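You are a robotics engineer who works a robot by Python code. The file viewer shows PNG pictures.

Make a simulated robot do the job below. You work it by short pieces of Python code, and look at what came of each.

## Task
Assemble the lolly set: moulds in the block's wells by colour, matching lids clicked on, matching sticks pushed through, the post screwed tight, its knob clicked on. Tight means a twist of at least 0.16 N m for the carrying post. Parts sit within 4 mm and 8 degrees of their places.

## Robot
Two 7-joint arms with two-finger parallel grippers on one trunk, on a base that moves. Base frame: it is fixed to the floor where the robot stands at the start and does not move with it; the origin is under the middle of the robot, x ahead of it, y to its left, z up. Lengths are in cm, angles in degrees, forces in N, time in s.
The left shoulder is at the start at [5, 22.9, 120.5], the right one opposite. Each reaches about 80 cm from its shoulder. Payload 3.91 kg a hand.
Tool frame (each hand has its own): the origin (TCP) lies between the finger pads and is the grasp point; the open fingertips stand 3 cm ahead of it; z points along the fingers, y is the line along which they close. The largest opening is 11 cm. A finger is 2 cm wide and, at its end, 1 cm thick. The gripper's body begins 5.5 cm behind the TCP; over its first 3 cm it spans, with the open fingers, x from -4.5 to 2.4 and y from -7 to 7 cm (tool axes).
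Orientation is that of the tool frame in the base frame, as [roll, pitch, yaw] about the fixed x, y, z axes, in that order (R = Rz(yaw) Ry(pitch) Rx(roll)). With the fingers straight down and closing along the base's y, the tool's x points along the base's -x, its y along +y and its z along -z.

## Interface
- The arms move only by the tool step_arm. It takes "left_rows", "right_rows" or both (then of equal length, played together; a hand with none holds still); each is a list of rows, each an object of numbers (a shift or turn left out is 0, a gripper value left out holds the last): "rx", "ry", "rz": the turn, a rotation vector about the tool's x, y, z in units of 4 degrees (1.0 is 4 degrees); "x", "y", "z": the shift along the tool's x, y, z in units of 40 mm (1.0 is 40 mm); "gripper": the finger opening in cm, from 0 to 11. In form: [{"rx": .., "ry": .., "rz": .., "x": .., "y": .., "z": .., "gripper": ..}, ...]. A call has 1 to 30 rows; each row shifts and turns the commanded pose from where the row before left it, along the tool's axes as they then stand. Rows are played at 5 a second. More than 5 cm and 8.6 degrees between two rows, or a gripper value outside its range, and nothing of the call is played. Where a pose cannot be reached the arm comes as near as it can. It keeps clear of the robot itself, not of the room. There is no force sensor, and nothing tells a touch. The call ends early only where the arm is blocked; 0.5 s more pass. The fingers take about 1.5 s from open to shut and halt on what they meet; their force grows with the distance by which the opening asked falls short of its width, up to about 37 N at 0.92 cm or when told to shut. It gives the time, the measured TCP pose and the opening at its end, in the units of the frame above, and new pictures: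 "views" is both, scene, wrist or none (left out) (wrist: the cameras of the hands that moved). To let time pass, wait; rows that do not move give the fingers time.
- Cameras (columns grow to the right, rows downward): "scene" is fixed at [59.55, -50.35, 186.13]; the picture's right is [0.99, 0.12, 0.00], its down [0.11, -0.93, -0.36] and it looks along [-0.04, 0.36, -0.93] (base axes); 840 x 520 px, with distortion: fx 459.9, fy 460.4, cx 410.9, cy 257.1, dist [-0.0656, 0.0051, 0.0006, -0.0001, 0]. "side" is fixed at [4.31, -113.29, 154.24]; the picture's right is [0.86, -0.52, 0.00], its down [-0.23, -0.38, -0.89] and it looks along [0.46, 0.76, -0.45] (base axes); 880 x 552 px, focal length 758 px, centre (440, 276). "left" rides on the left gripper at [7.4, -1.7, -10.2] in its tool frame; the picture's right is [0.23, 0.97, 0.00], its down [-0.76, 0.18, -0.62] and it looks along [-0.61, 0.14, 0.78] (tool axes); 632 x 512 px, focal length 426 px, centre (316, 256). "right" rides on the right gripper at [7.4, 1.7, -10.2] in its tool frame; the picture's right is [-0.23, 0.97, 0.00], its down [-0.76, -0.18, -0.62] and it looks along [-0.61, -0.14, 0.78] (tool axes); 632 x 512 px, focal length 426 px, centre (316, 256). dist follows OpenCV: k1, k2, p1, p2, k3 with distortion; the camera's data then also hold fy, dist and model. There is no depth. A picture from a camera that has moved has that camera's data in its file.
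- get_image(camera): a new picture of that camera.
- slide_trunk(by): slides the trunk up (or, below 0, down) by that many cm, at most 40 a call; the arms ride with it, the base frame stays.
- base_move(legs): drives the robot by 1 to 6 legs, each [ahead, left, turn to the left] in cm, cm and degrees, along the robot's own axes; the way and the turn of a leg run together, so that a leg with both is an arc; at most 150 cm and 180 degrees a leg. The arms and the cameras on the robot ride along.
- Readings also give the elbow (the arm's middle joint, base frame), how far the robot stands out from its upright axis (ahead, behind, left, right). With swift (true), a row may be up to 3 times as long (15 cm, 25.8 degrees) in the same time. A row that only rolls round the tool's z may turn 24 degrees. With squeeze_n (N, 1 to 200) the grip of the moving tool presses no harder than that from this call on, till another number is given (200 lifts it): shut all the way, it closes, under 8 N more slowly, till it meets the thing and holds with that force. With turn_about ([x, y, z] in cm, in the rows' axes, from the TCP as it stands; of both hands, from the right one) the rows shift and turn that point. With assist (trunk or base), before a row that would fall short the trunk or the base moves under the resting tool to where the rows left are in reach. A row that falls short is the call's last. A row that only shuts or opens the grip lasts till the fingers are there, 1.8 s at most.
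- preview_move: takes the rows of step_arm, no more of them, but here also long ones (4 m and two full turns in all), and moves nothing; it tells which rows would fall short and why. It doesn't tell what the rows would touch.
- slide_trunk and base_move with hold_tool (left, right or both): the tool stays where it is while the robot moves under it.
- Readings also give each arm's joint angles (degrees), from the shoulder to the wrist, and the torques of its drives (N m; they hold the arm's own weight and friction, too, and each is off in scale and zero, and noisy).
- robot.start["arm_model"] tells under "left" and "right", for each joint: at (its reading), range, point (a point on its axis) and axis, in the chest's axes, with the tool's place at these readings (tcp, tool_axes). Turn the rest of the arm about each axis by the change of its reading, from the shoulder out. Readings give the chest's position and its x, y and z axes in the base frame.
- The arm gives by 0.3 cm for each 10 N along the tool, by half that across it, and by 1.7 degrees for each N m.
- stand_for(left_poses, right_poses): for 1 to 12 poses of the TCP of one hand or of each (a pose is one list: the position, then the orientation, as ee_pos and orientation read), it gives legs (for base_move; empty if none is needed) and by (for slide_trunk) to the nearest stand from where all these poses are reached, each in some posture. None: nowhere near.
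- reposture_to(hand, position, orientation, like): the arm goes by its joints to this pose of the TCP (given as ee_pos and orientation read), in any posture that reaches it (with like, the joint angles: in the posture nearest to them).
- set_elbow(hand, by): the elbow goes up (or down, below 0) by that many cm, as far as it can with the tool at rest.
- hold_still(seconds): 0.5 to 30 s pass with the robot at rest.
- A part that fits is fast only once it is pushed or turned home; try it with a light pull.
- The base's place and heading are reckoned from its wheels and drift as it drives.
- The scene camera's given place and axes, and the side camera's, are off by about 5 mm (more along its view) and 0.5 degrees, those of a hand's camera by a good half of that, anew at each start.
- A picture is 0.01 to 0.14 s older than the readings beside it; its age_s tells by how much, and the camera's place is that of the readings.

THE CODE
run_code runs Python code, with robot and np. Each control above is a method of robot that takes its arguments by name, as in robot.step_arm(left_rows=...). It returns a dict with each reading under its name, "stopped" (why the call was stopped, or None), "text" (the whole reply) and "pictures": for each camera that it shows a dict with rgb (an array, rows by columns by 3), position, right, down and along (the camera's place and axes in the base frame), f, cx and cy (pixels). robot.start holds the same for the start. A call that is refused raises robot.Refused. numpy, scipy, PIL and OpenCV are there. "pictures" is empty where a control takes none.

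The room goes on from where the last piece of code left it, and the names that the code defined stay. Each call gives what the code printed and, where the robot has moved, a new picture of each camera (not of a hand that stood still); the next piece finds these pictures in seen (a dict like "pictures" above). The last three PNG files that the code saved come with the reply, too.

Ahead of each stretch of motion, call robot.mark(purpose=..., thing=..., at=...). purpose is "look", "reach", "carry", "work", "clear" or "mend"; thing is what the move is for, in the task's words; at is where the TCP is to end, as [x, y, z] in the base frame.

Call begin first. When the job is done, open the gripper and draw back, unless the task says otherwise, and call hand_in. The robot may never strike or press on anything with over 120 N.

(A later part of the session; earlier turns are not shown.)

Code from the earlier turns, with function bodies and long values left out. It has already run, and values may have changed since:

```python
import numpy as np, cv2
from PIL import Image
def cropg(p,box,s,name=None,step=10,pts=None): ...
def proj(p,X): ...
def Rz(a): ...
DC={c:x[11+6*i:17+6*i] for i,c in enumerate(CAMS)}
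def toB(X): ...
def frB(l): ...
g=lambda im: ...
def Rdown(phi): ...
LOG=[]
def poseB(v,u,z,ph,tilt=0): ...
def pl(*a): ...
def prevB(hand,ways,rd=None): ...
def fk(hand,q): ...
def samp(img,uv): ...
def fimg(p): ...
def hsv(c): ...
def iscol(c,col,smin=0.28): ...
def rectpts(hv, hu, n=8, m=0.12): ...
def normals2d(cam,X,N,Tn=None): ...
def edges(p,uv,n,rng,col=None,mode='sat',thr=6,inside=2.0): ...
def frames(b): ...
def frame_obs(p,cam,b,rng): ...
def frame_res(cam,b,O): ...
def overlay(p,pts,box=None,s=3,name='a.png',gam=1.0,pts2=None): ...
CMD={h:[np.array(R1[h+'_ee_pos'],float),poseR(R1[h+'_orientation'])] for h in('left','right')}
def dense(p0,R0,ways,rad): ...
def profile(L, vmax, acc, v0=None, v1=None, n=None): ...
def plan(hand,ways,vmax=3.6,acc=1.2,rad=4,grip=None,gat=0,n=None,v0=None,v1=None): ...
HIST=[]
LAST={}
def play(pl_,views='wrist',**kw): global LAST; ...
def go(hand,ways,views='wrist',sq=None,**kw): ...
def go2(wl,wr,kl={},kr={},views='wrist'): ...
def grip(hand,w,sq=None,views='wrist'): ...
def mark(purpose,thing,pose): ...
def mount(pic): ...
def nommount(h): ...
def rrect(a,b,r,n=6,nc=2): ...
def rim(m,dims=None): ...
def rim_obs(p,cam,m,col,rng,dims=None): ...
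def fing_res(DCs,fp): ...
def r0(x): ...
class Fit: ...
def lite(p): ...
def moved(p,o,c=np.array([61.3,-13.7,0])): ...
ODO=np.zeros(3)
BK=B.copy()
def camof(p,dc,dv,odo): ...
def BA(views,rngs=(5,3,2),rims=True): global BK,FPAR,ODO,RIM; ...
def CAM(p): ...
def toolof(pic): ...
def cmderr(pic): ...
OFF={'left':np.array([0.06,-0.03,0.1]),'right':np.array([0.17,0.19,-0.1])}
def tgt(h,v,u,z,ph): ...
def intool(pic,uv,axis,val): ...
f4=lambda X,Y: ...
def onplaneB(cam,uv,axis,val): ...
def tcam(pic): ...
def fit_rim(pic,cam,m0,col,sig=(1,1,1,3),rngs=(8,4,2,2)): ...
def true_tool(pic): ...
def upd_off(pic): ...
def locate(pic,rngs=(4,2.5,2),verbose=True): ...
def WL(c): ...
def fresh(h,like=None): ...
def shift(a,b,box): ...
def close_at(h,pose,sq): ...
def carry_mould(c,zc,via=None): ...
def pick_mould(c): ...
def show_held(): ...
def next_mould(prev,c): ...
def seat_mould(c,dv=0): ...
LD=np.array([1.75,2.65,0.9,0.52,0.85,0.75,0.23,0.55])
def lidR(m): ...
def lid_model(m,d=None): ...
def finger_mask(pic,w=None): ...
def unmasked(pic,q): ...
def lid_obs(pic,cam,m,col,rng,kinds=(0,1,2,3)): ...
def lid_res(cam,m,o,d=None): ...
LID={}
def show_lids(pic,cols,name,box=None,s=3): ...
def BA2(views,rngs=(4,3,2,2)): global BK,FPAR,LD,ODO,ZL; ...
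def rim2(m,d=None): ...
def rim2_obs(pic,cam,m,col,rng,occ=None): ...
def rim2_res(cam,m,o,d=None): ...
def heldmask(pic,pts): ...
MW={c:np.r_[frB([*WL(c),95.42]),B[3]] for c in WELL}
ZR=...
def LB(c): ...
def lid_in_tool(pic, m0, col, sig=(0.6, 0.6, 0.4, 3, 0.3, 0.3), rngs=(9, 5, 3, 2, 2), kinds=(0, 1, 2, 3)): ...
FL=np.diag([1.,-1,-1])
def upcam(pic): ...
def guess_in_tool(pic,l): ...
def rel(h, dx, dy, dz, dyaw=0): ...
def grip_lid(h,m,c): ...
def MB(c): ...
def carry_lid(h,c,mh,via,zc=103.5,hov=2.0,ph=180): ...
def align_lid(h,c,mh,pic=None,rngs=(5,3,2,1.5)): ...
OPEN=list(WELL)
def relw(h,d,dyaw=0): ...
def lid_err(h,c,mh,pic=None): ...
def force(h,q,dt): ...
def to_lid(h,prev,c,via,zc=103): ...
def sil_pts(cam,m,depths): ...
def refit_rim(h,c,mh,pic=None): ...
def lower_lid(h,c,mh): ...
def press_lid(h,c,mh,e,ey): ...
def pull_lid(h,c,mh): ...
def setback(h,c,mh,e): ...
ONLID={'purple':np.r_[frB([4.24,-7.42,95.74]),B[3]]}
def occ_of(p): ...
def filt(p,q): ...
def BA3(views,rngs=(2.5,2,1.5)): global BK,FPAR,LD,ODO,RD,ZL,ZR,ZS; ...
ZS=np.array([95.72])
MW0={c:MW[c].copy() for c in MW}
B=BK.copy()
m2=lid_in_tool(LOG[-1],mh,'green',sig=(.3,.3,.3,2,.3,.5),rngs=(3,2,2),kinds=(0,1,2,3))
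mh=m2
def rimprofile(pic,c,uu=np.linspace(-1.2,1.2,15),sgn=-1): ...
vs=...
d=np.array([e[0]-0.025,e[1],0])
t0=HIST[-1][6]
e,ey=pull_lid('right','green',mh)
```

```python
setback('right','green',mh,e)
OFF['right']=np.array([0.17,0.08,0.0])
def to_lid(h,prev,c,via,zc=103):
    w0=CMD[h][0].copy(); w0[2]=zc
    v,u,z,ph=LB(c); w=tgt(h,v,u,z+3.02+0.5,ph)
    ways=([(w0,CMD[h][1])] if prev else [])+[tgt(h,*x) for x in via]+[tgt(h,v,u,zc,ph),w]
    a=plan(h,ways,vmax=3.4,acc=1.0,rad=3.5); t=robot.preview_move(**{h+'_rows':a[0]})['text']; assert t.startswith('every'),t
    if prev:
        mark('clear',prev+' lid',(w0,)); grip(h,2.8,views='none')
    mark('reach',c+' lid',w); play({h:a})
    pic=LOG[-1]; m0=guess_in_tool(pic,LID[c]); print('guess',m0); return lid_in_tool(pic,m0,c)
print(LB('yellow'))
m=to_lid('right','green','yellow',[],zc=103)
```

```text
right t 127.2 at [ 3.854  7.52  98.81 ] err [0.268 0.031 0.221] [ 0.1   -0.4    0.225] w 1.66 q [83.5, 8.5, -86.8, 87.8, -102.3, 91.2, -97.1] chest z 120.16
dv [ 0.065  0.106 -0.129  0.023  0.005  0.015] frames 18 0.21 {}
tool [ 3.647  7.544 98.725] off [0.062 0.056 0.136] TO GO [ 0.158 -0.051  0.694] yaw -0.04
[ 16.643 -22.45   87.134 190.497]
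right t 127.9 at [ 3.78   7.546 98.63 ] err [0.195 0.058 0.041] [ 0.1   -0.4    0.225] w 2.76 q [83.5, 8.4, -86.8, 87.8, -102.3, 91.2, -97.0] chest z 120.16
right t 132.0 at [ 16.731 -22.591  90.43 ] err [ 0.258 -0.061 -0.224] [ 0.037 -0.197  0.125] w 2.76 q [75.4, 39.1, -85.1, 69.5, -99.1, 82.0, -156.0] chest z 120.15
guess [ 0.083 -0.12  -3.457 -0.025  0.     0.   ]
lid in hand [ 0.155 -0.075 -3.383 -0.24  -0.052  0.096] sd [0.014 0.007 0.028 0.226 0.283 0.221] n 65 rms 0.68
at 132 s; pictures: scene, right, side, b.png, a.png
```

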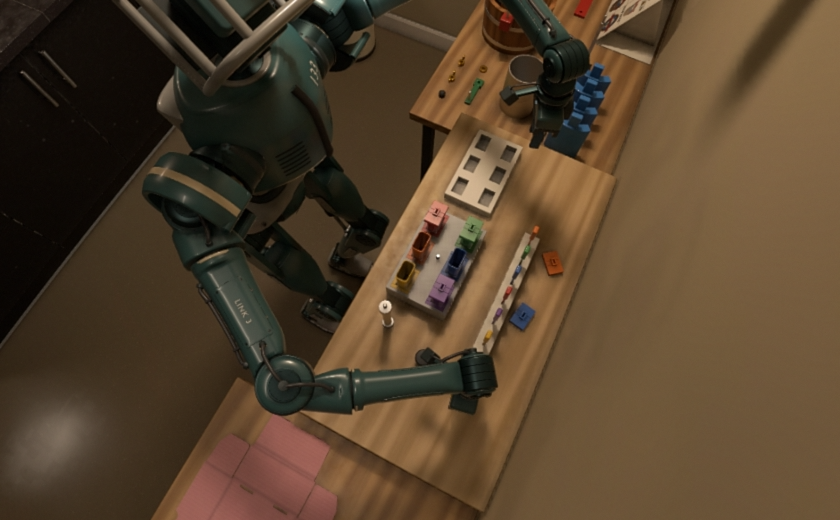

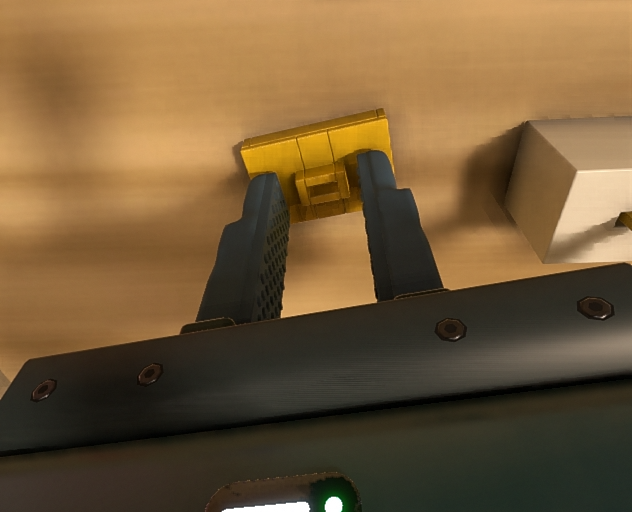

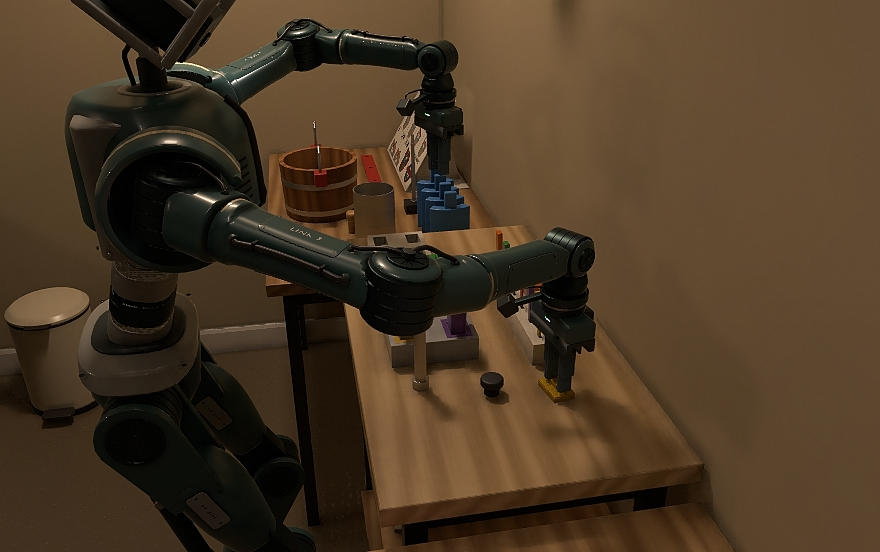

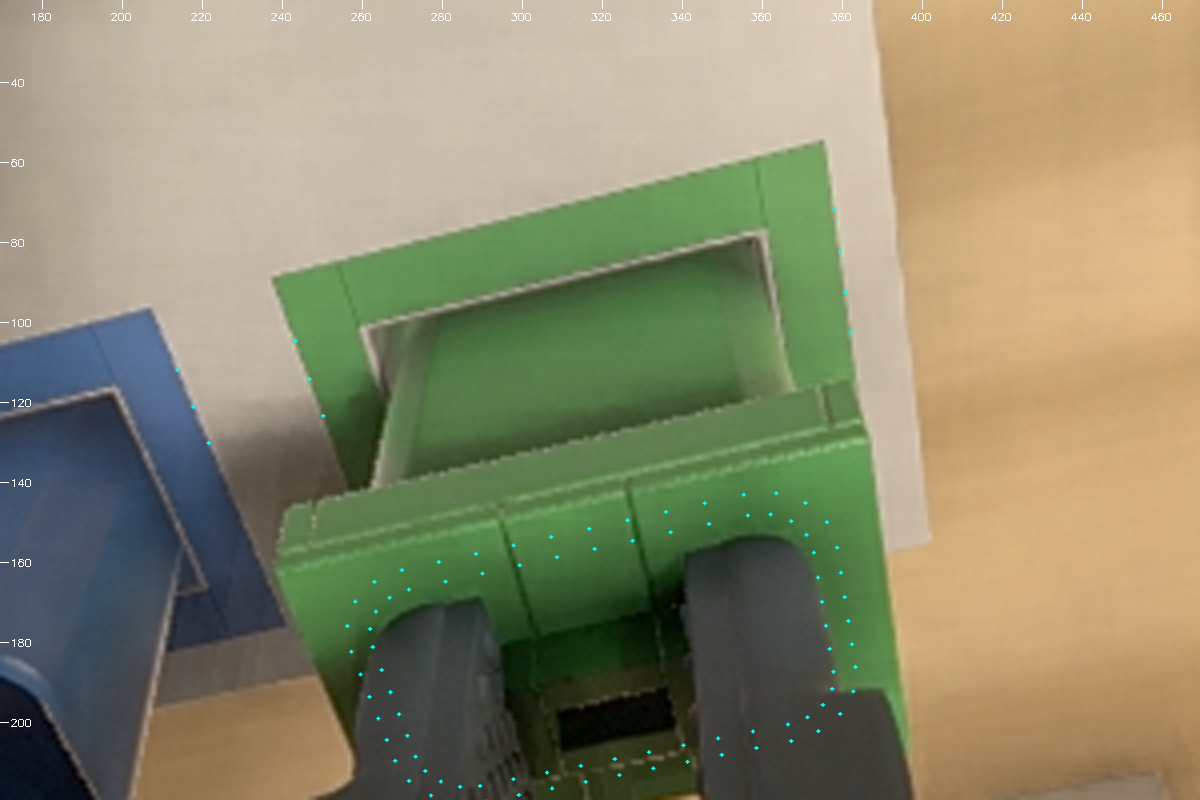

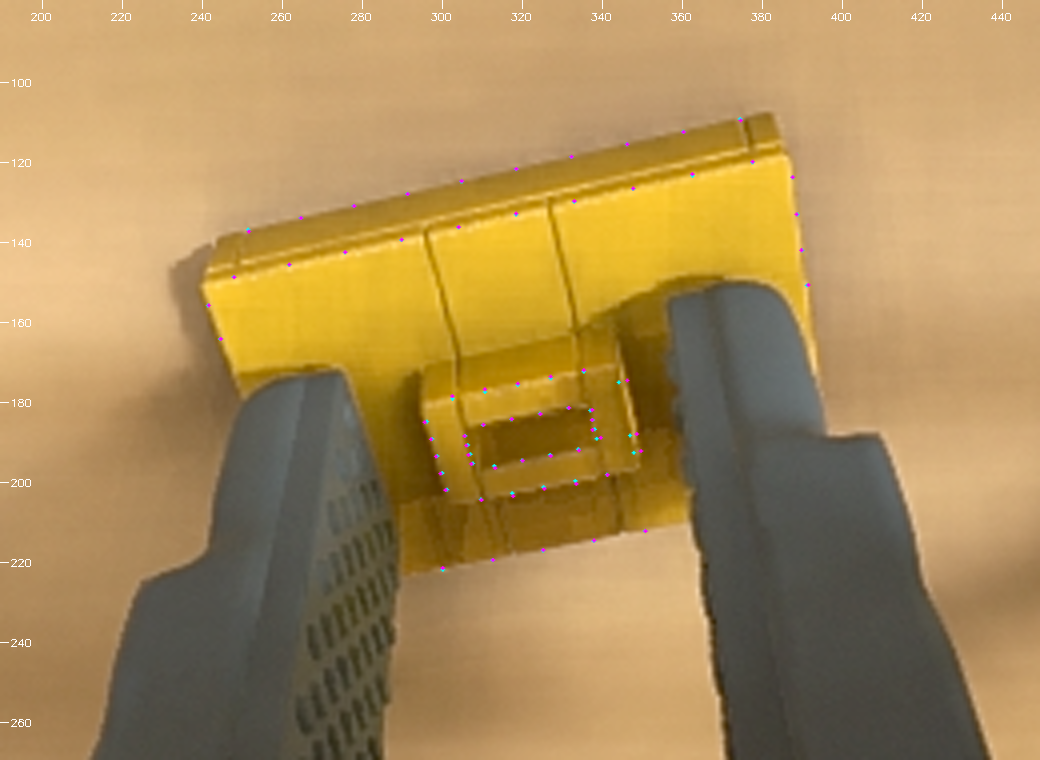

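```python
import inspect
def lid_err(h,c,mh,pic=None,name='b.png'):
    pic=pic or LOG[-1]
    corners=np.array([(sx*LD[0],sy*LD[1],z) for sx in(-1,1) for sy in(-1,1) for z in(0,-LD[2])])@lidR(mh).T+mh[:3]
    occ=heldmask(pic,corners@FL); pic['dv']=np.zeros(6)
    for rng in (9,6,4,3,2,1.5):
        cam=CAM(pic); O=frame_obs(pic,cam,BK,rng)
        O=[(k,i[ok],q[ok],n[ok]) for k,i,q,n in O for ok in [occ[q[:,1].round().astype(int),q[:,0].round().astype(int)]==0] if ok.sum()>2]
        F=Fit();F.add('v',pic['dv'],[.12]*3+[.07]*3,np.zeros(6));F.term(['v'],lambda dv:frame_res(camof(pic,DC[h],dv,ODO),BK,O)/0.6); ob={}
        if rng<=3:
            for k in OPEN:
                o=rim2_obs(pic,cam,MW[k],k,rng,occ)
                if o and len(o[0])>=20: ob[k]=o; F.add(k,MW[k],[.03,.03,.02,.5]); F.term(['v',k],lambda dv,m,o=o:rim2_res(camof(pic,DC[h],dv,ODO),m,o))
        F.solve(4,c=3 if rng>4 else 1.5); pic['dv']=F.v['v']
    p,R=true_tool(pic); Ru=R@FL; lp=p+Ru@(mh[:3]+lidR(mh)@[0,0,-LD[2]]); yaw=np.degrees(np.arctan2(Ru[1,0],Ru[0,0]))+mh[3]
    e=(MW[c][:3]-lp)@Rz(B[3]); ey=(MW[c][3]-yaw+90)%180-90
    print('dv',pic['dv'],'frames',len(F.rs[0]),np.sqrt(np.mean(F.rs[0]**2)).round(2),{k:(len(ob[k][0]),((F.v[k]-MW[k])[:3]@Rz(B[3])).round(2).tolist()) for k in ob})
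    print('tool',toB(p),'off',(p-pic['cmd'][0])@Rz(B[3]),'TO GO',e,'yaw',round(ey,2))
    cam=CAM(pic); overlay(pic,np.concatenate([proj(cam,rim2(MW[c])[0])]+[proj(cam,frames(BK)[k][0][i]) for k,i,q,n in O]),(170,20,470,220),4,name,0.7)
    return e,ey
e,ey=lid_err('right','green',mh,[p for p in LOG if p['t']==127.2][0],None); ONLID['green']=np.r_[MW['green'][:2]-(Rz(B[3])@e)[:2],ZS,B[3]-ey]
mh=grip_lid('right',m,'yellow')
assert 1.3<LAST['right_width']<1.9 and abs(mh[2]+3.08)<0.15
mh[4:]=0
carry_lid('right','yellow',mh,[],zc=103,hov=1.9)
e,ey=lid_err('right','yellow',mh); mm=refit_rim('right','yellow',mh)
vs,pf=rimprofile(LOG[-1],'yellow'); print(np.round(pf.sum(1)/3).astype(int)); vs,pf=rimprofile(LOG[-1],'orange'); print(np.round(pf.sum(1)/3).astype(int)); print(vs)
m1=lid_in_tool(LOG[-1],mh,'yellow',sig=(.3,.3,.3,2,.3,.3),rngs=(3,2,2))
```

```text
dv [ 0.124  0.249 -0.027  0.086  0.     0.014] frames 45 0.27 {'blue': (36, [0.01, -0.01, -0.02])}
tool [ 3.84   7.56  98.763] off [0.255 0.071 0.174] TO GO [-0.04  -0.066  0.656] yaw -0.04
right t 132.7 at [ 16.49  -22.455  90.35 ] err [ 0.183  0.029 -0.001] [ 0.116 -0.081 -0.134] w 1.68 q [75.2, 39.4, -85.1, 70.2, -99.3, 81.7, -155.0] chest z 120.15
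lid in hand [-0.059 -0.018 -3.156  0.092 -0.095 -0.104] sd [0.013 0.006 0.027 0.224 0.281 0.234] n 55 rms 0.7
right t 136.2 at [ -4.125  -7.446 101.22 ] err [ 0.301  0.084 -0.15 ] [-0.2   -0.2    0.113] w 1.68 q [82.7, 37.7, -82.4, 121.2, -93.5, 95.8, -93.0] chest z 120.42
dv [ 0.052 -0.06   0.072 -0.019  0.006  0.022] frames 67 0.38 {'orange': (43, [-0.01, -0.01, 0.01]), 'blue': (24, [0.01, -0.01, -0.01])}
tool [ -4.204  -7.413 101.253] off [ 0.222  0.118 -0.116] TO GO [-0.054 -0.029 -1.783] yaw -0.09
rim shift [-0.075  0.012 -0.003] yaw 0.38 sd [0.008 0.009 0.01  0.391] [(11, np.float64(1.65)), (20, np.float64(0.59))]
[104  82  59  51  52  53  54  54  53  53  55  60  66  78  97 114 121 115 109 108 109 112 116 118 119 119 119 119]
[ 45  45  44  44  43  42  42  42  40  39  46  77 118 143 157 177 180 157 137 120 114 113 113 112 111 111 110 110]
[0.95  0.975 1.    1.025 1.05  1.075 1.1   1.125 1.15  1.175 1.2   1.225 1.25  1.275 1.3   1.325 1.35  1.375 1.4   1.425 1.45  1.475 1.5   1.525 1.55  1.575
 1.6   1.625]
lid in hand [-0.064 -0.01  -3.176 -0.119 -0.107 -0.15 ] sd [0.014 0.006 0.027 0.229 0.278 0.236] n 56 rms 0.76
at 136 s; pictures: scene, right, side, b.png, a.png
```

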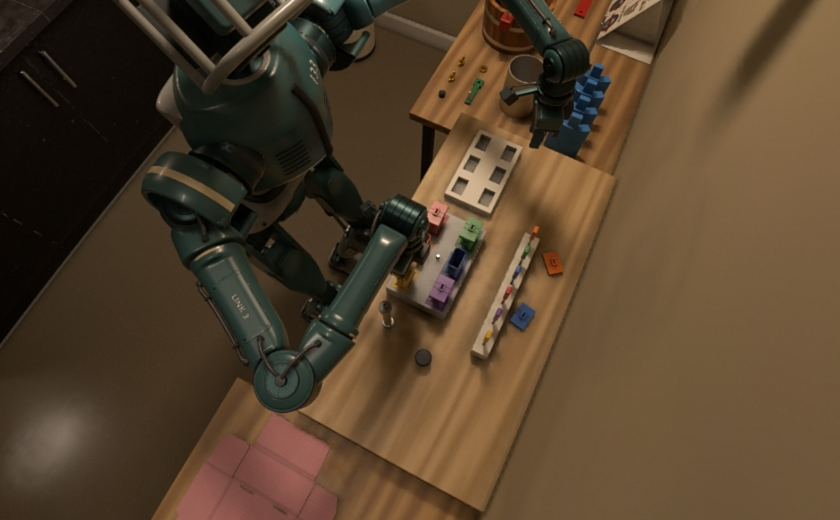

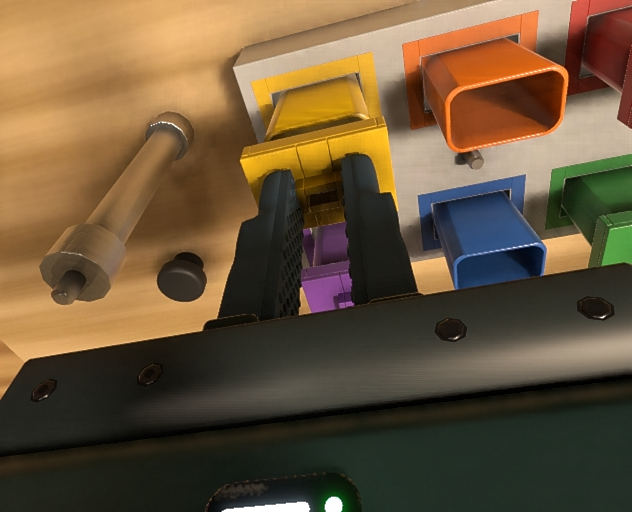

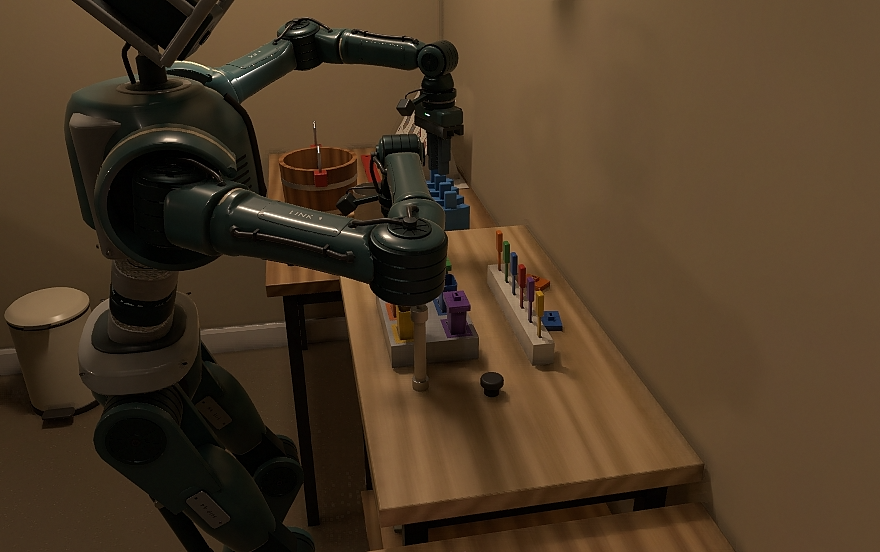

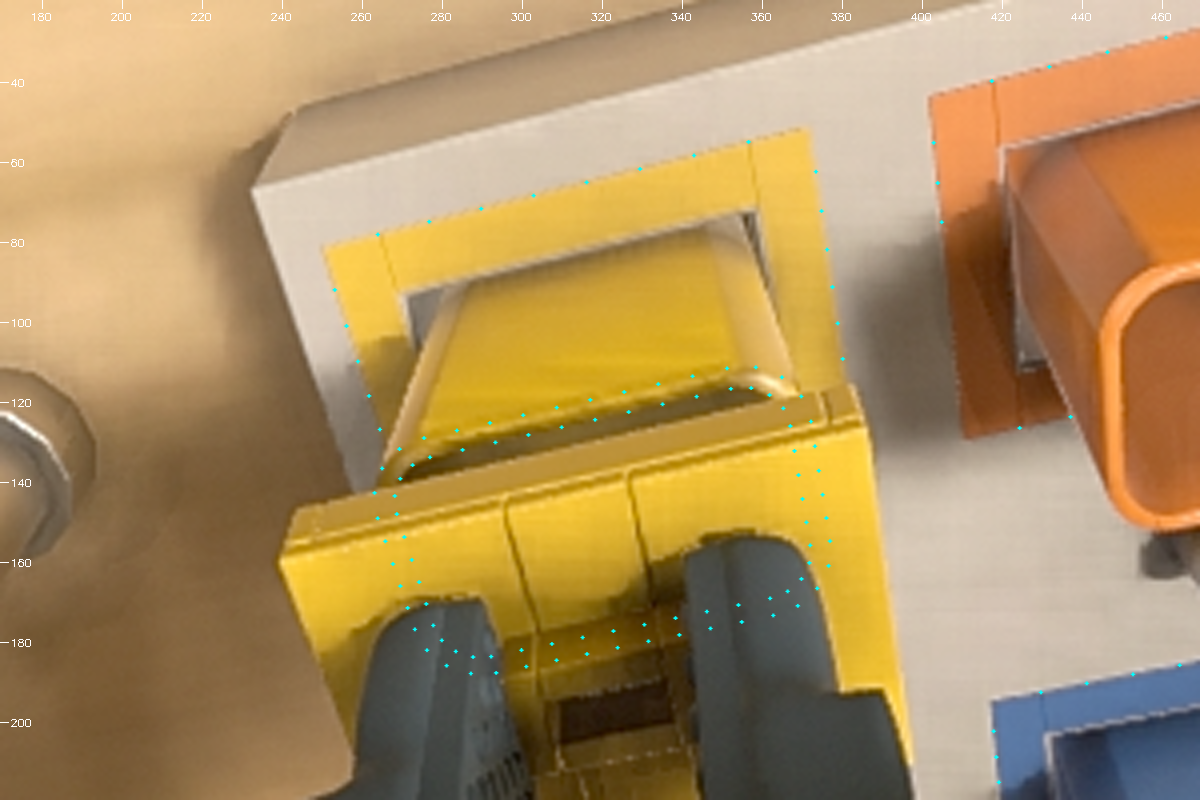

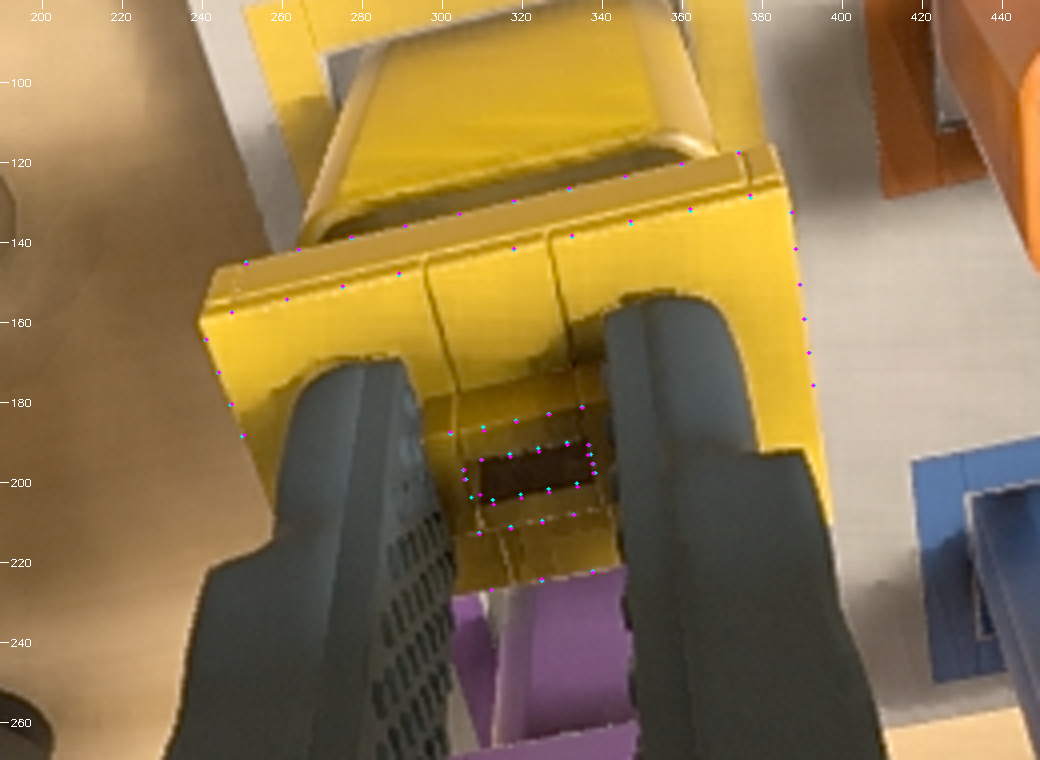

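```python
MW['yellow'][:3]+=Rz(B[3])@[-0.035,0.01,0]
def put_lid(h,c,mh,bias=-0.015):
    e,ey=lid_err(h,c,mh,name=None); d=np.array([e[0]+bias,e[1],0])*0.85
    go(h,[relw(h,d+[0,0,-0.6],ey),relw(h,d+[0,0,e[2]+0.35],ey)],vmax=0.7,acc=0.4,rad=0.3)
    e,ey=lid_err(h,c,mh,name=None); assert np.abs(e[:2]).max()<0.2
    t0=HIST[-1][6]; d=np.array([e[0]+bias,e[1],0])*0.65
    go(h,[relw(h,d+[0,0,-0.12]),relw(h,d+[0,0,e[2]-0.3])],vmax=0.2,acc=0.3,v0=0.12,v1=0.12,rad=0.04)
    e,ey=lid_err(h,c,mh); print('force',force(h,HIST[-1][7],np.array(HIST[-1][6])-t0))
    assert e[2]>0.1,'rests on the rim'
    return finish_lid(h,c,mh,e,t0)
def finish_lid(h,c,mh,e,t0):
    mark('work',c+' lid',tgt(h,*MB(c)[:2],98.8,180))
    go(h,[relw(h,[0,0,e[2]-0.66-0.98])],vmax=0.35,acc=0.3)
    print('force',force(h,HIST[-1][7],np.array(HIST[-1][6])-t0)); e,ey=lid_err(h,c,mh)
    assert e[2]>0.5
    return pull_lid(h,c,mh)
e,ey=put_lid('right','yellow',mh)
```

```text
dv [ 0.052 -0.06   0.072 -0.019  0.006  0.022] frames 67 0.38 {'orange': (43, [-0.01, -0.01, 0.01]), 'blue': (24, [0.01, -0.01, -0.01])}
tool [ -4.204  -7.413 101.253] off [ 0.222  0.118 -0.116] TO GO [-0.089 -0.019 -1.783] yaw -0.09
right t 137.3 at [-4.384 -7.435 99.91 ] err [ 0.13   0.112 -0.026] [-0.2   -0.1    0.304] w 1.68 q [81.2, 37.9, -83.6, 121.3, -95.5, 94.6, -93.2] chest z 120.42
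dv [-0.014  0.123 -0.053  0.009 -0.029  0.038] frames 60 0.36 {'orange': (43, [-0.0, -0.0, 0.0])}
tool [-4.258 -7.428 99.885] off [ 0.257  0.118 -0.052] TO GO [-0.034 -0.002 -0.415] yaw -0.05
right t 138.4 at [-4.375 -7.548 99.08 ] err [ 0.172 -0.001 -0.142] [-0.2   -0.1    0.304] w 1.68 q [80.4, 37.9, -84.2, 121.2, -96.6, 93.9, -93.3] chest z 120.42
dv [ 0.083  0.038  0.059  0.011  0.005 -0.008] frames 66 0.35 {'orange': (43, [-0.0, -0.01, 0.0])}
tool [-4.279 -7.446 99.137] off [ 0.268  0.102 -0.084] TO GO [-0.01   0.012  0.332] yaw -0.08
force [ 0.808  1.014 -1.079]
right t 139.9 at [-4.267 -7.552 98.71 ] err [ 0.28  -0.004  0.796] [-0.001 -0.4    0.204] w 1.68 q [79.9, 38.0, -84.4, 121.0, -97.5, 93.4, -93.6] chest z 120.4
force [-1.096 -1.121 19.221]
dv [ 0.143  0.225  0.012  0.017 -0.024 -0.042] frames 66 0.33 {'orange': (43, [-0.01, -0.01, 0.01])}
tool [-4.245 -7.416 98.785] off [0.302 0.132 0.871] TO GO [-0.07  -0.021  0.684] yaw -0.08
right t 141.5 at [ -4.375  -7.431 100.6  ] err [0.172 0.116 0.015] [-0.1   -0.1    0.304] w 1.68 q [81.9, 37.8, -82.6, 121.4, -94.3, 95.5, -93.0] chest z 120.38
dv [ 0.23   0.008 -0.013  0.001 -0.032 -0.009] frames 62 0.3 {'orange': (43, [-0.01, -0.02, 0.01]), 'blue': (20, [0.01, -0.01, -0.01])}
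tool [ -4.279  -7.461 100.701] off [0.268 0.087 0.115] TO GO [-0.014  0.025 -1.231] yaw -0.09
at 142 s; pictures: scene, right, side, b.png, a.png
```

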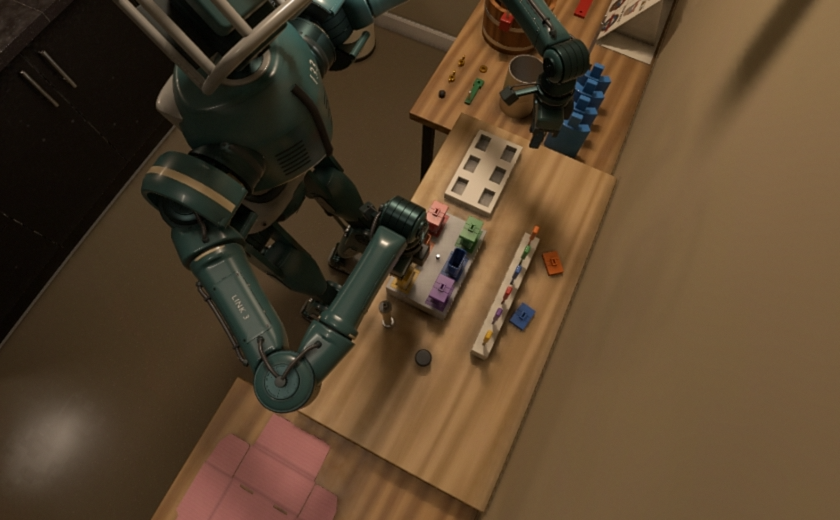

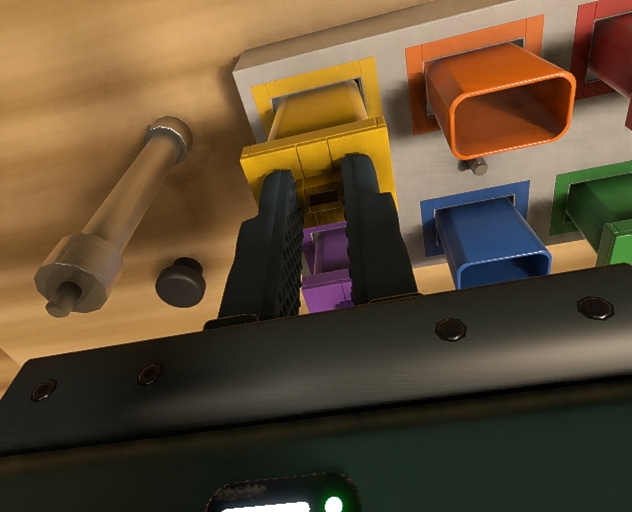

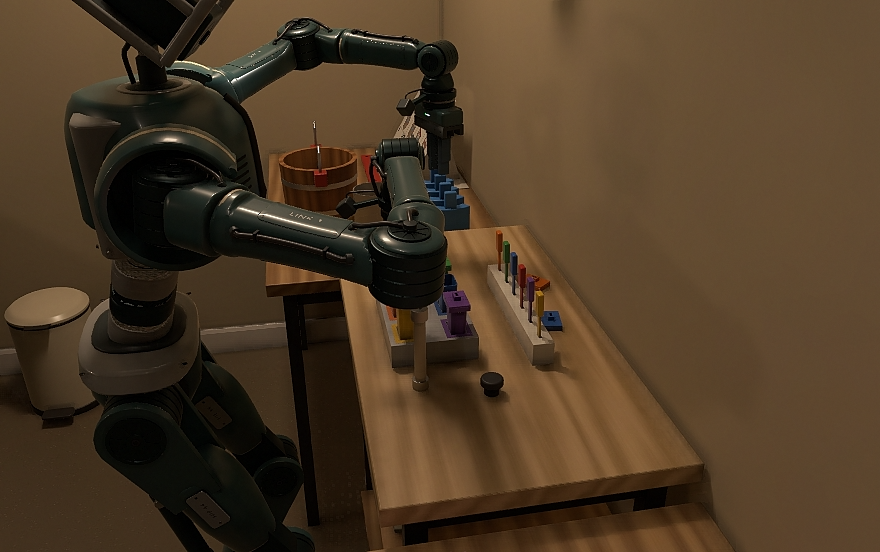

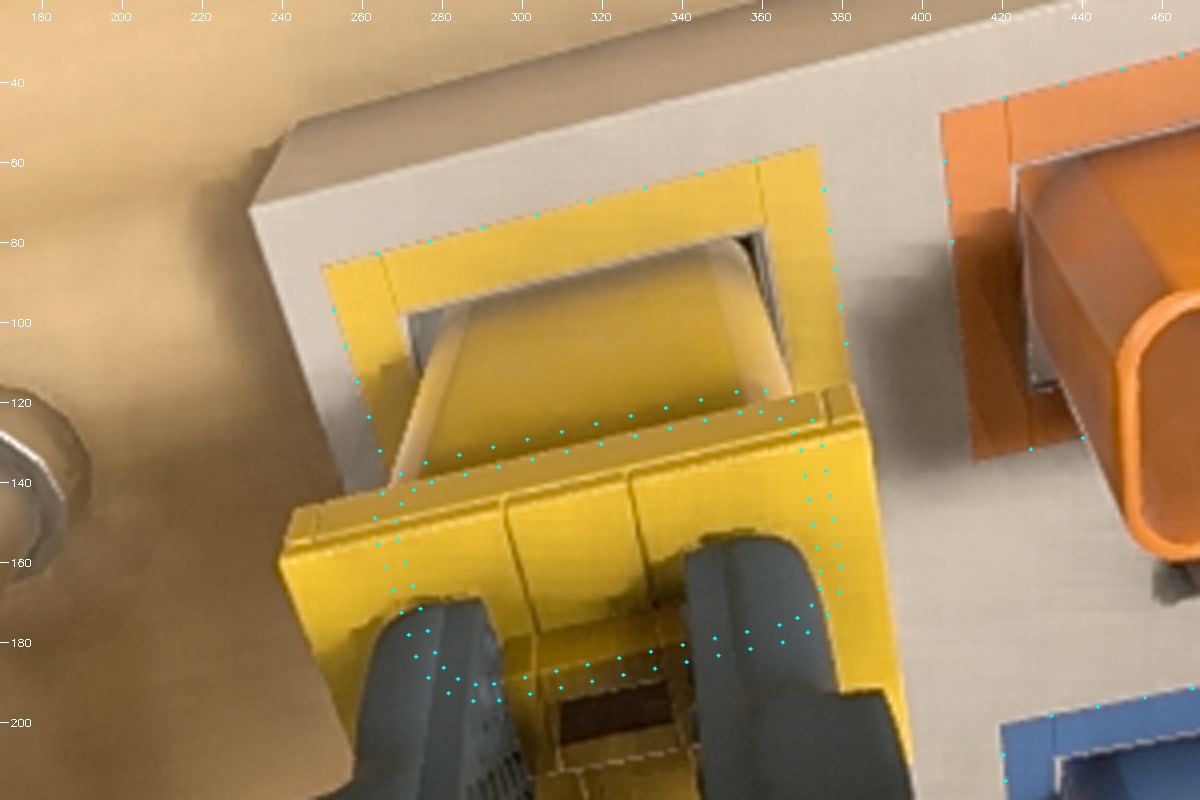

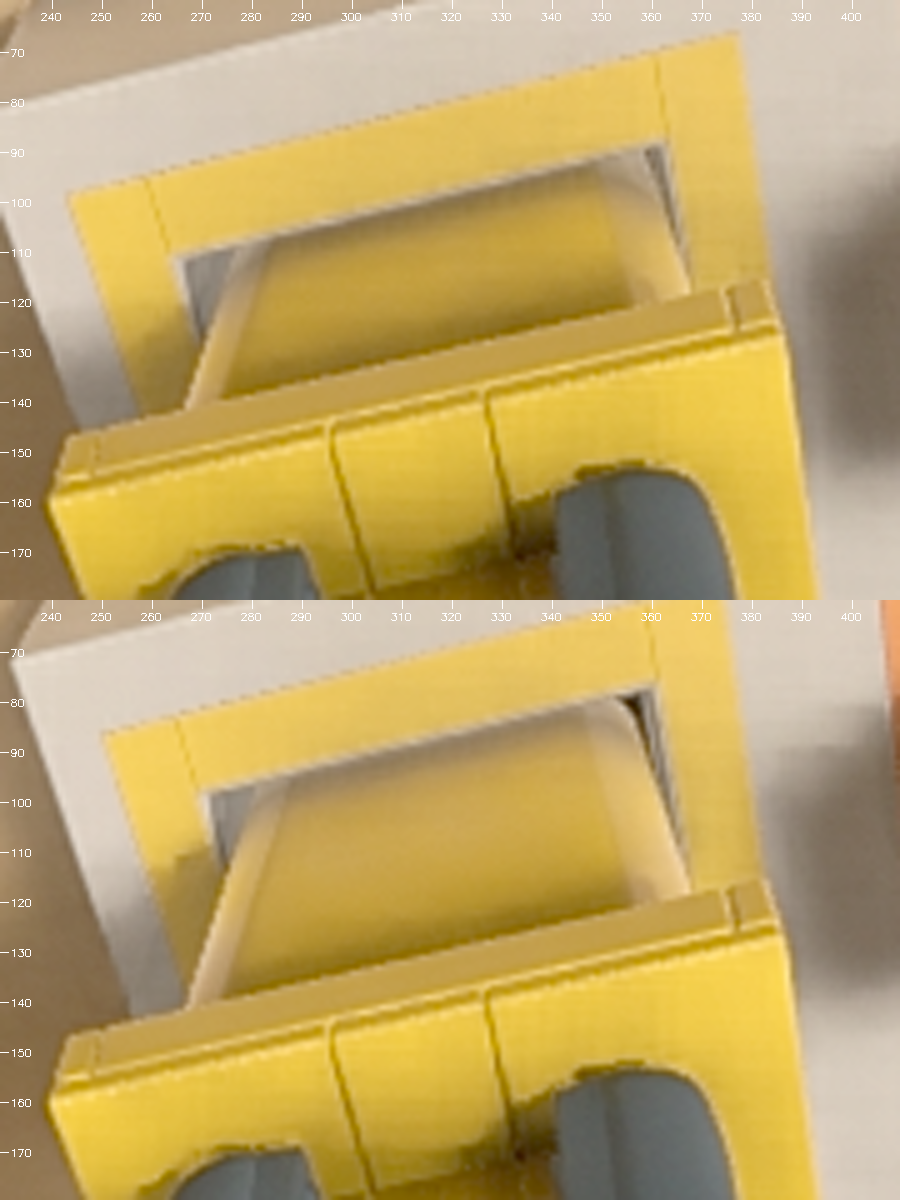

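```python
setback('right','yellow',mh,e)
w=tgt('right',-3,-8.5,109,176); mark('clear','yellow lid',w)
grip('right',2.8,views='none')
w0=CMD['right'][0].copy(); w0[2]=104
go('right',[(w0,CMD['right'][1]),w],vmax=2.5,acc=0.9,rad=3)
pre=dict(LAST); preL=fresh('left'); RB0=robot.get_image(camera='scene')['pictures']['scene']
mark('reach','blue lid',poseB(14.4,3.3,108,174))
r=robot.base_move(legs=[[-1.5,0,-26]]); print(r['text']); R2=r
```

```text
right t 142.9 at [-4.378 -7.422 98.91 ] err [0.154 0.143 0.275] [-0.2   -0.2    0.304] w 1.68 q [79.9, 37.9, -84.3, 121.1, -97.3, 93.8, -93.4] chest z 120.38
dv [ 0.027  0.059  0.04  -0.006  0.02  -0.007] frames 64 0.42 {'orange': (43, [-0.01, -0.01, 0.01])}
tool [-4.252 -7.414 98.809] off [0.281 0.15  0.174] TO GO [-0.05  -0.015  0.661] yaw -0.08
right t 143.5 at [-4.284 -7.505 98.61 ] err [ 0.248  0.06  -0.025] [-0.1   -0.2    0.304] w 2.79 q [79.8, 37.9, -84.3, 121.1, -97.4, 93.7, -93.4] chest z 120.37
right t 145.2 at [ -2.882  -8.548 108.95 ] err [ 0.288  0.032 -0.05 ] [-0.114 -0.193  0.122] w 2.79 q [91.5, 38.3, -76.5, 117.6, -82.3, 102.2, -91.8] chest z 120.4
time_s: 147.1
left_ee_pos: [75.39, -14.27, 108.02]
left_orientation: [-180.0, 0.1, 154.0]
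left_width: 2.88
left_joint angles: [109.0, 43.0, -105.5, 88.1, 103.8, -88.2, 59.0]
left_joint torques: [13.53, -2.01, 6.12, -2.07, 0.07, 0.17, -0.07]
left_elbow: [70.76, 15.44, 127.68]
right_ee_pos: [41.4, -31.83, 108.92]
right_orientation: [180.0, 0.2, 130.2]
right_width: 2.79
right_joint angles: [91.5, 38.4, -76.5, 117.8, -82.3, 102.1, -91.7]
right_joint torques: [13.13, 0.31, 6.34, -0.25, 0.05, -0.06, 0.14]
right_elbow: [17.51, -48.45, 121.35]
trunk travel left (down, up): [-42.2, 8.1]
robot x, y, heading: [21.8, 1.87, -41.7]
stands out: [55.9, 29.5, 49.6, 47.0]
chest position: [21.54, 2.17, 120.21]
chest axes: [[0.7453, -0.6667, 0.0001], [0.6667, 0.7453, -0.0003], [0.0002, 0.0003, 1.0]]
at 147 s; pictures: scene, right, left, side, b.png
```

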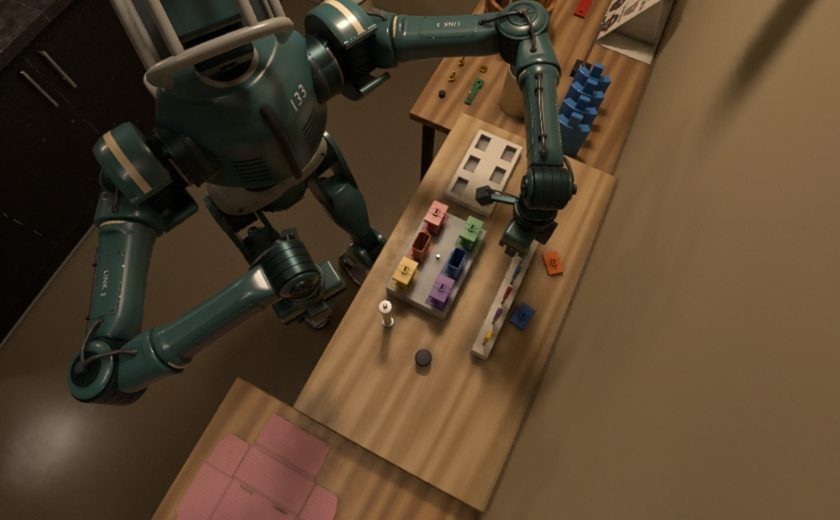

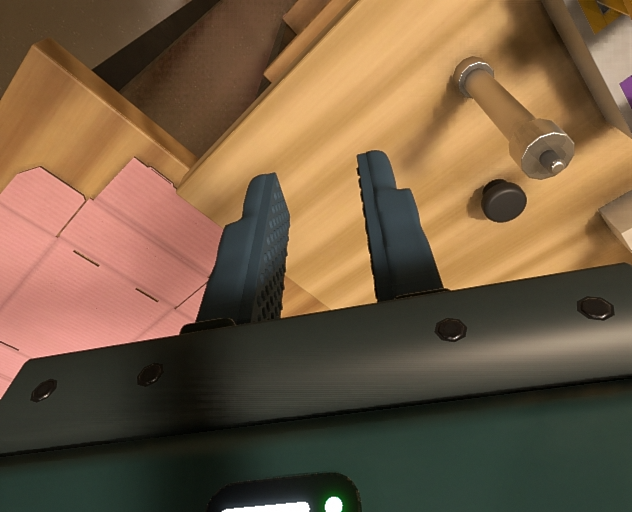

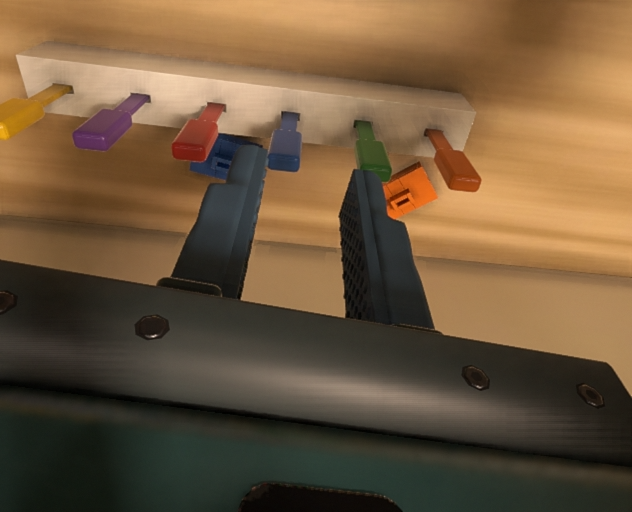

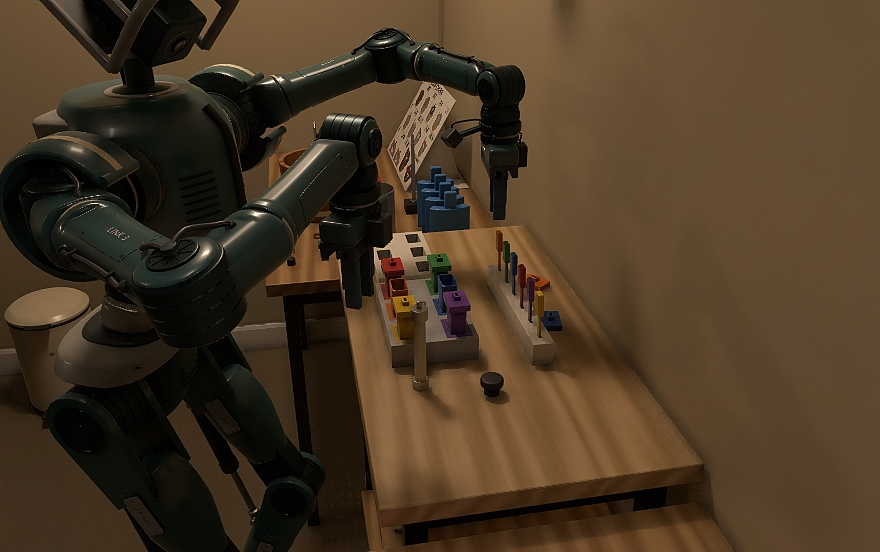

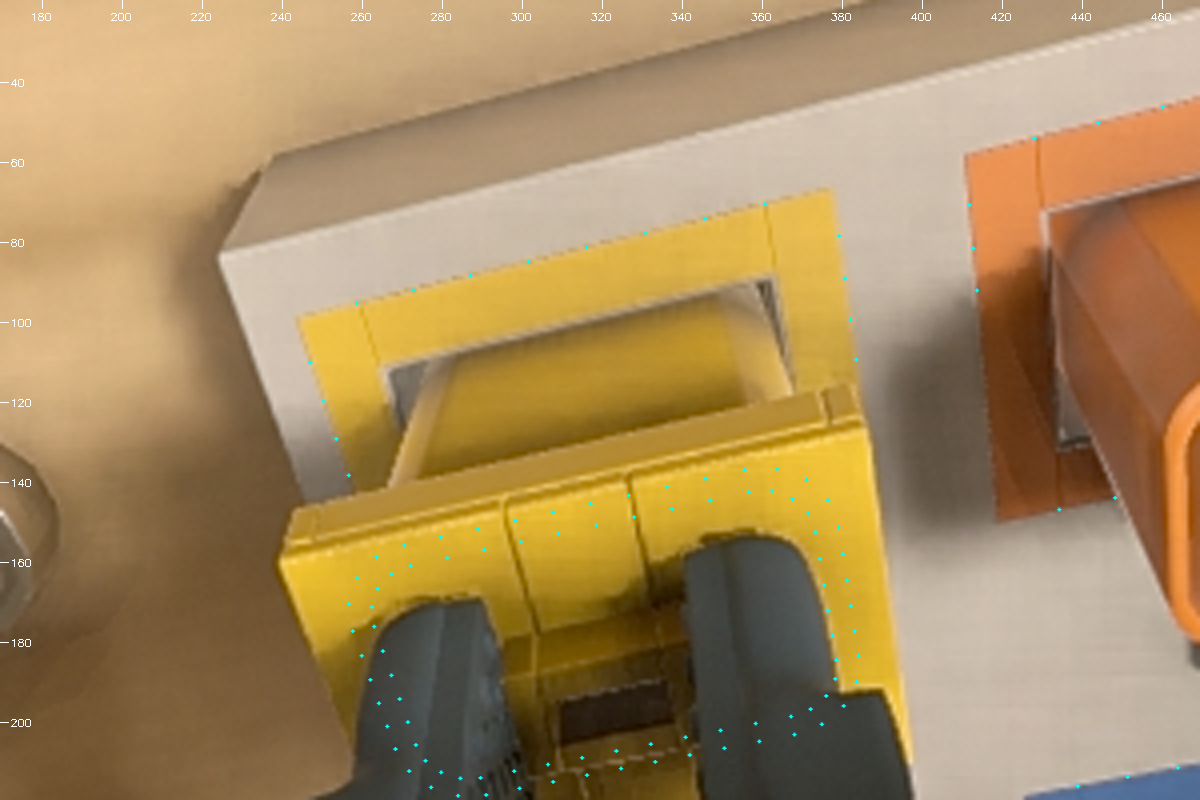

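```python
pl2=fresh('left'); pr2=fresh('right'); pl2['t']=pr2['t']=147.1; pl2['w']=2.88; pr2['w']=2.79
cropg(g(pl2['rgb']),(0,30,260,200),5,'a.png',10); cropg(g(pl2['rgb']),(250,80,510,230),5,'b.png',10)
cam=CAM(pl2)
Xs=[frB([v,u,90.1]) for v in(15.15,18.55) for u in(-15,15)]
overlay(pl2,np.concatenate([proj(cam,lid_model(LID[c])[0]) for c in('blue','orange')]+[proj(cam,Xs)]),(0,30,500,240),2,'c.png')
print(LB('blue'),LB('orange'))
```

```text
[ 22.392  -2.296  87.134 168.254] [ 23.925  12.387  87.134 218.378]
at 147 s; pictures: a.png, b.png, c.png
```

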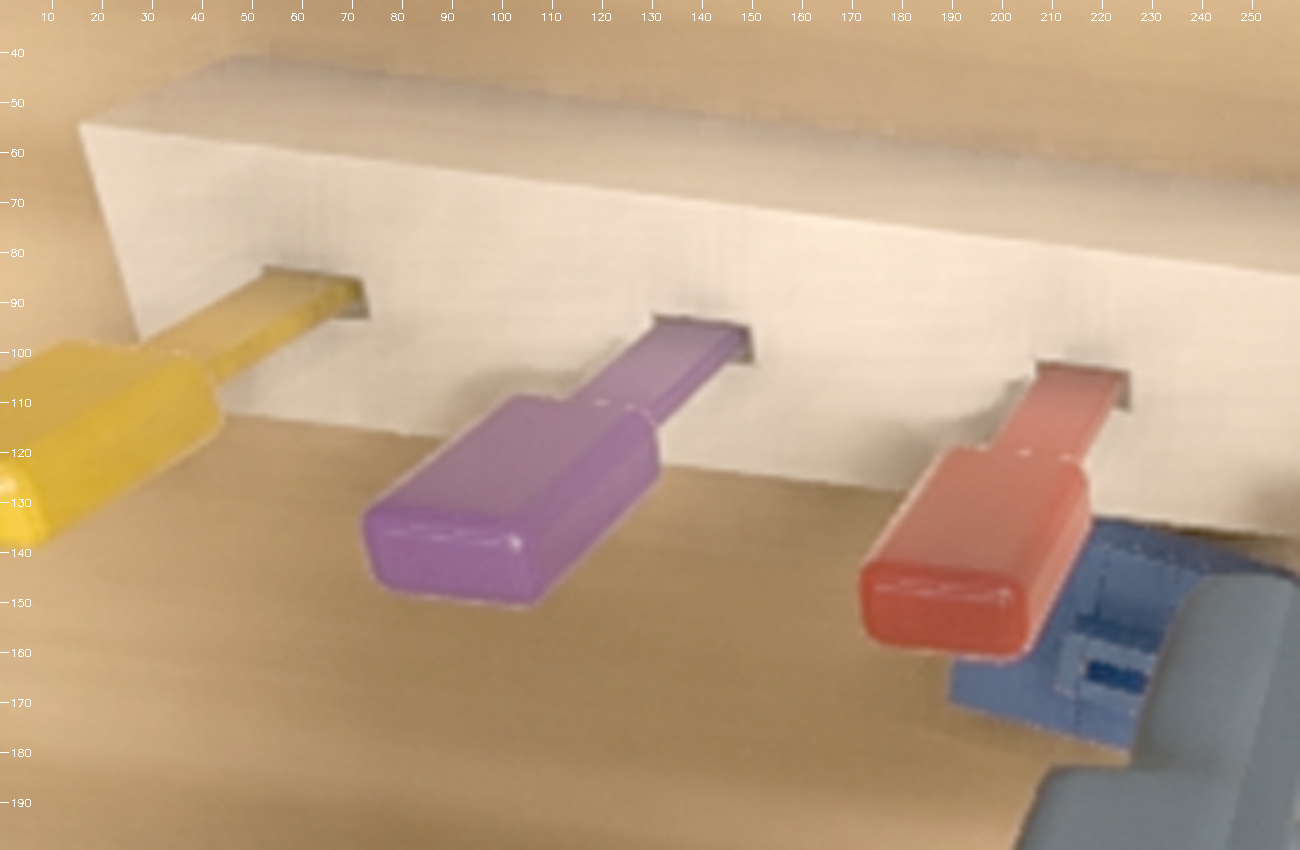

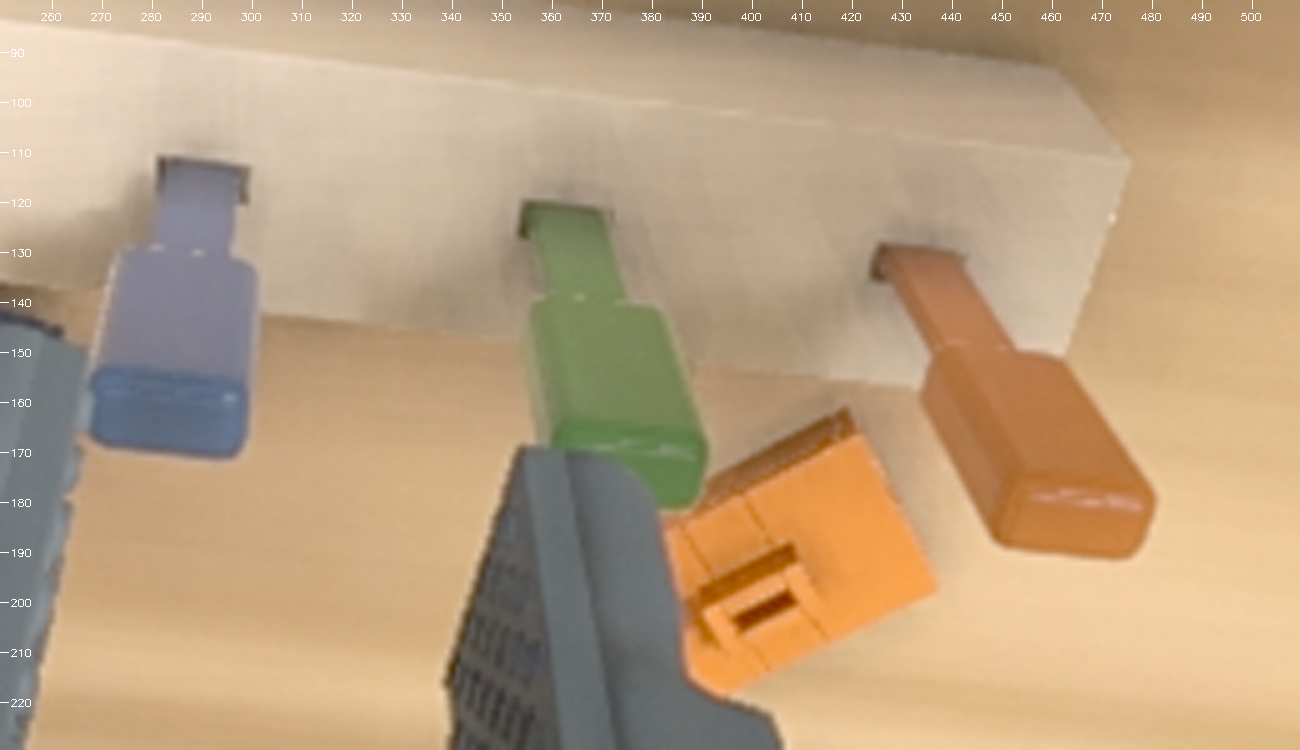

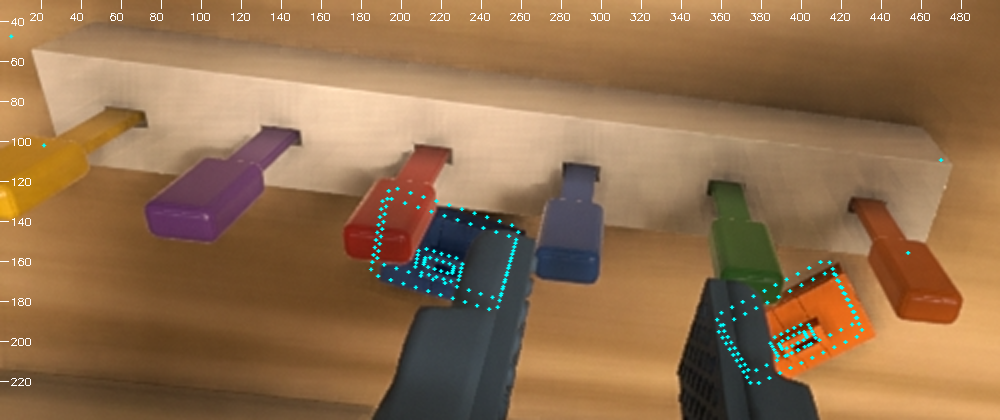

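```python
byT=lambda t,h:[p for p in LOG if p['t']==t and p['hand']==h][0]
pA=byT(136.2,'right'); pG=byT(116.9,'right')
cropg(g(pA['rgb']),(25,100,225,320),5,'a.png',10); cropg(g(pr2['rgb']),(440,45,632,230),5,'b.png',10)
Image.fromarray(np.vstack([cropg(g(pG['rgb']),(60,195,500,370),3,None,20),cropg(g(LOG[0]['rgb']),(0,120,440,250),3,None,20),cropg(g(LOG[1]['rgb']),(192,200,632,310),3,None,20)])).save('c.png')
```

```text
at 147 s; pictures: a.png, b.png, c.png
```

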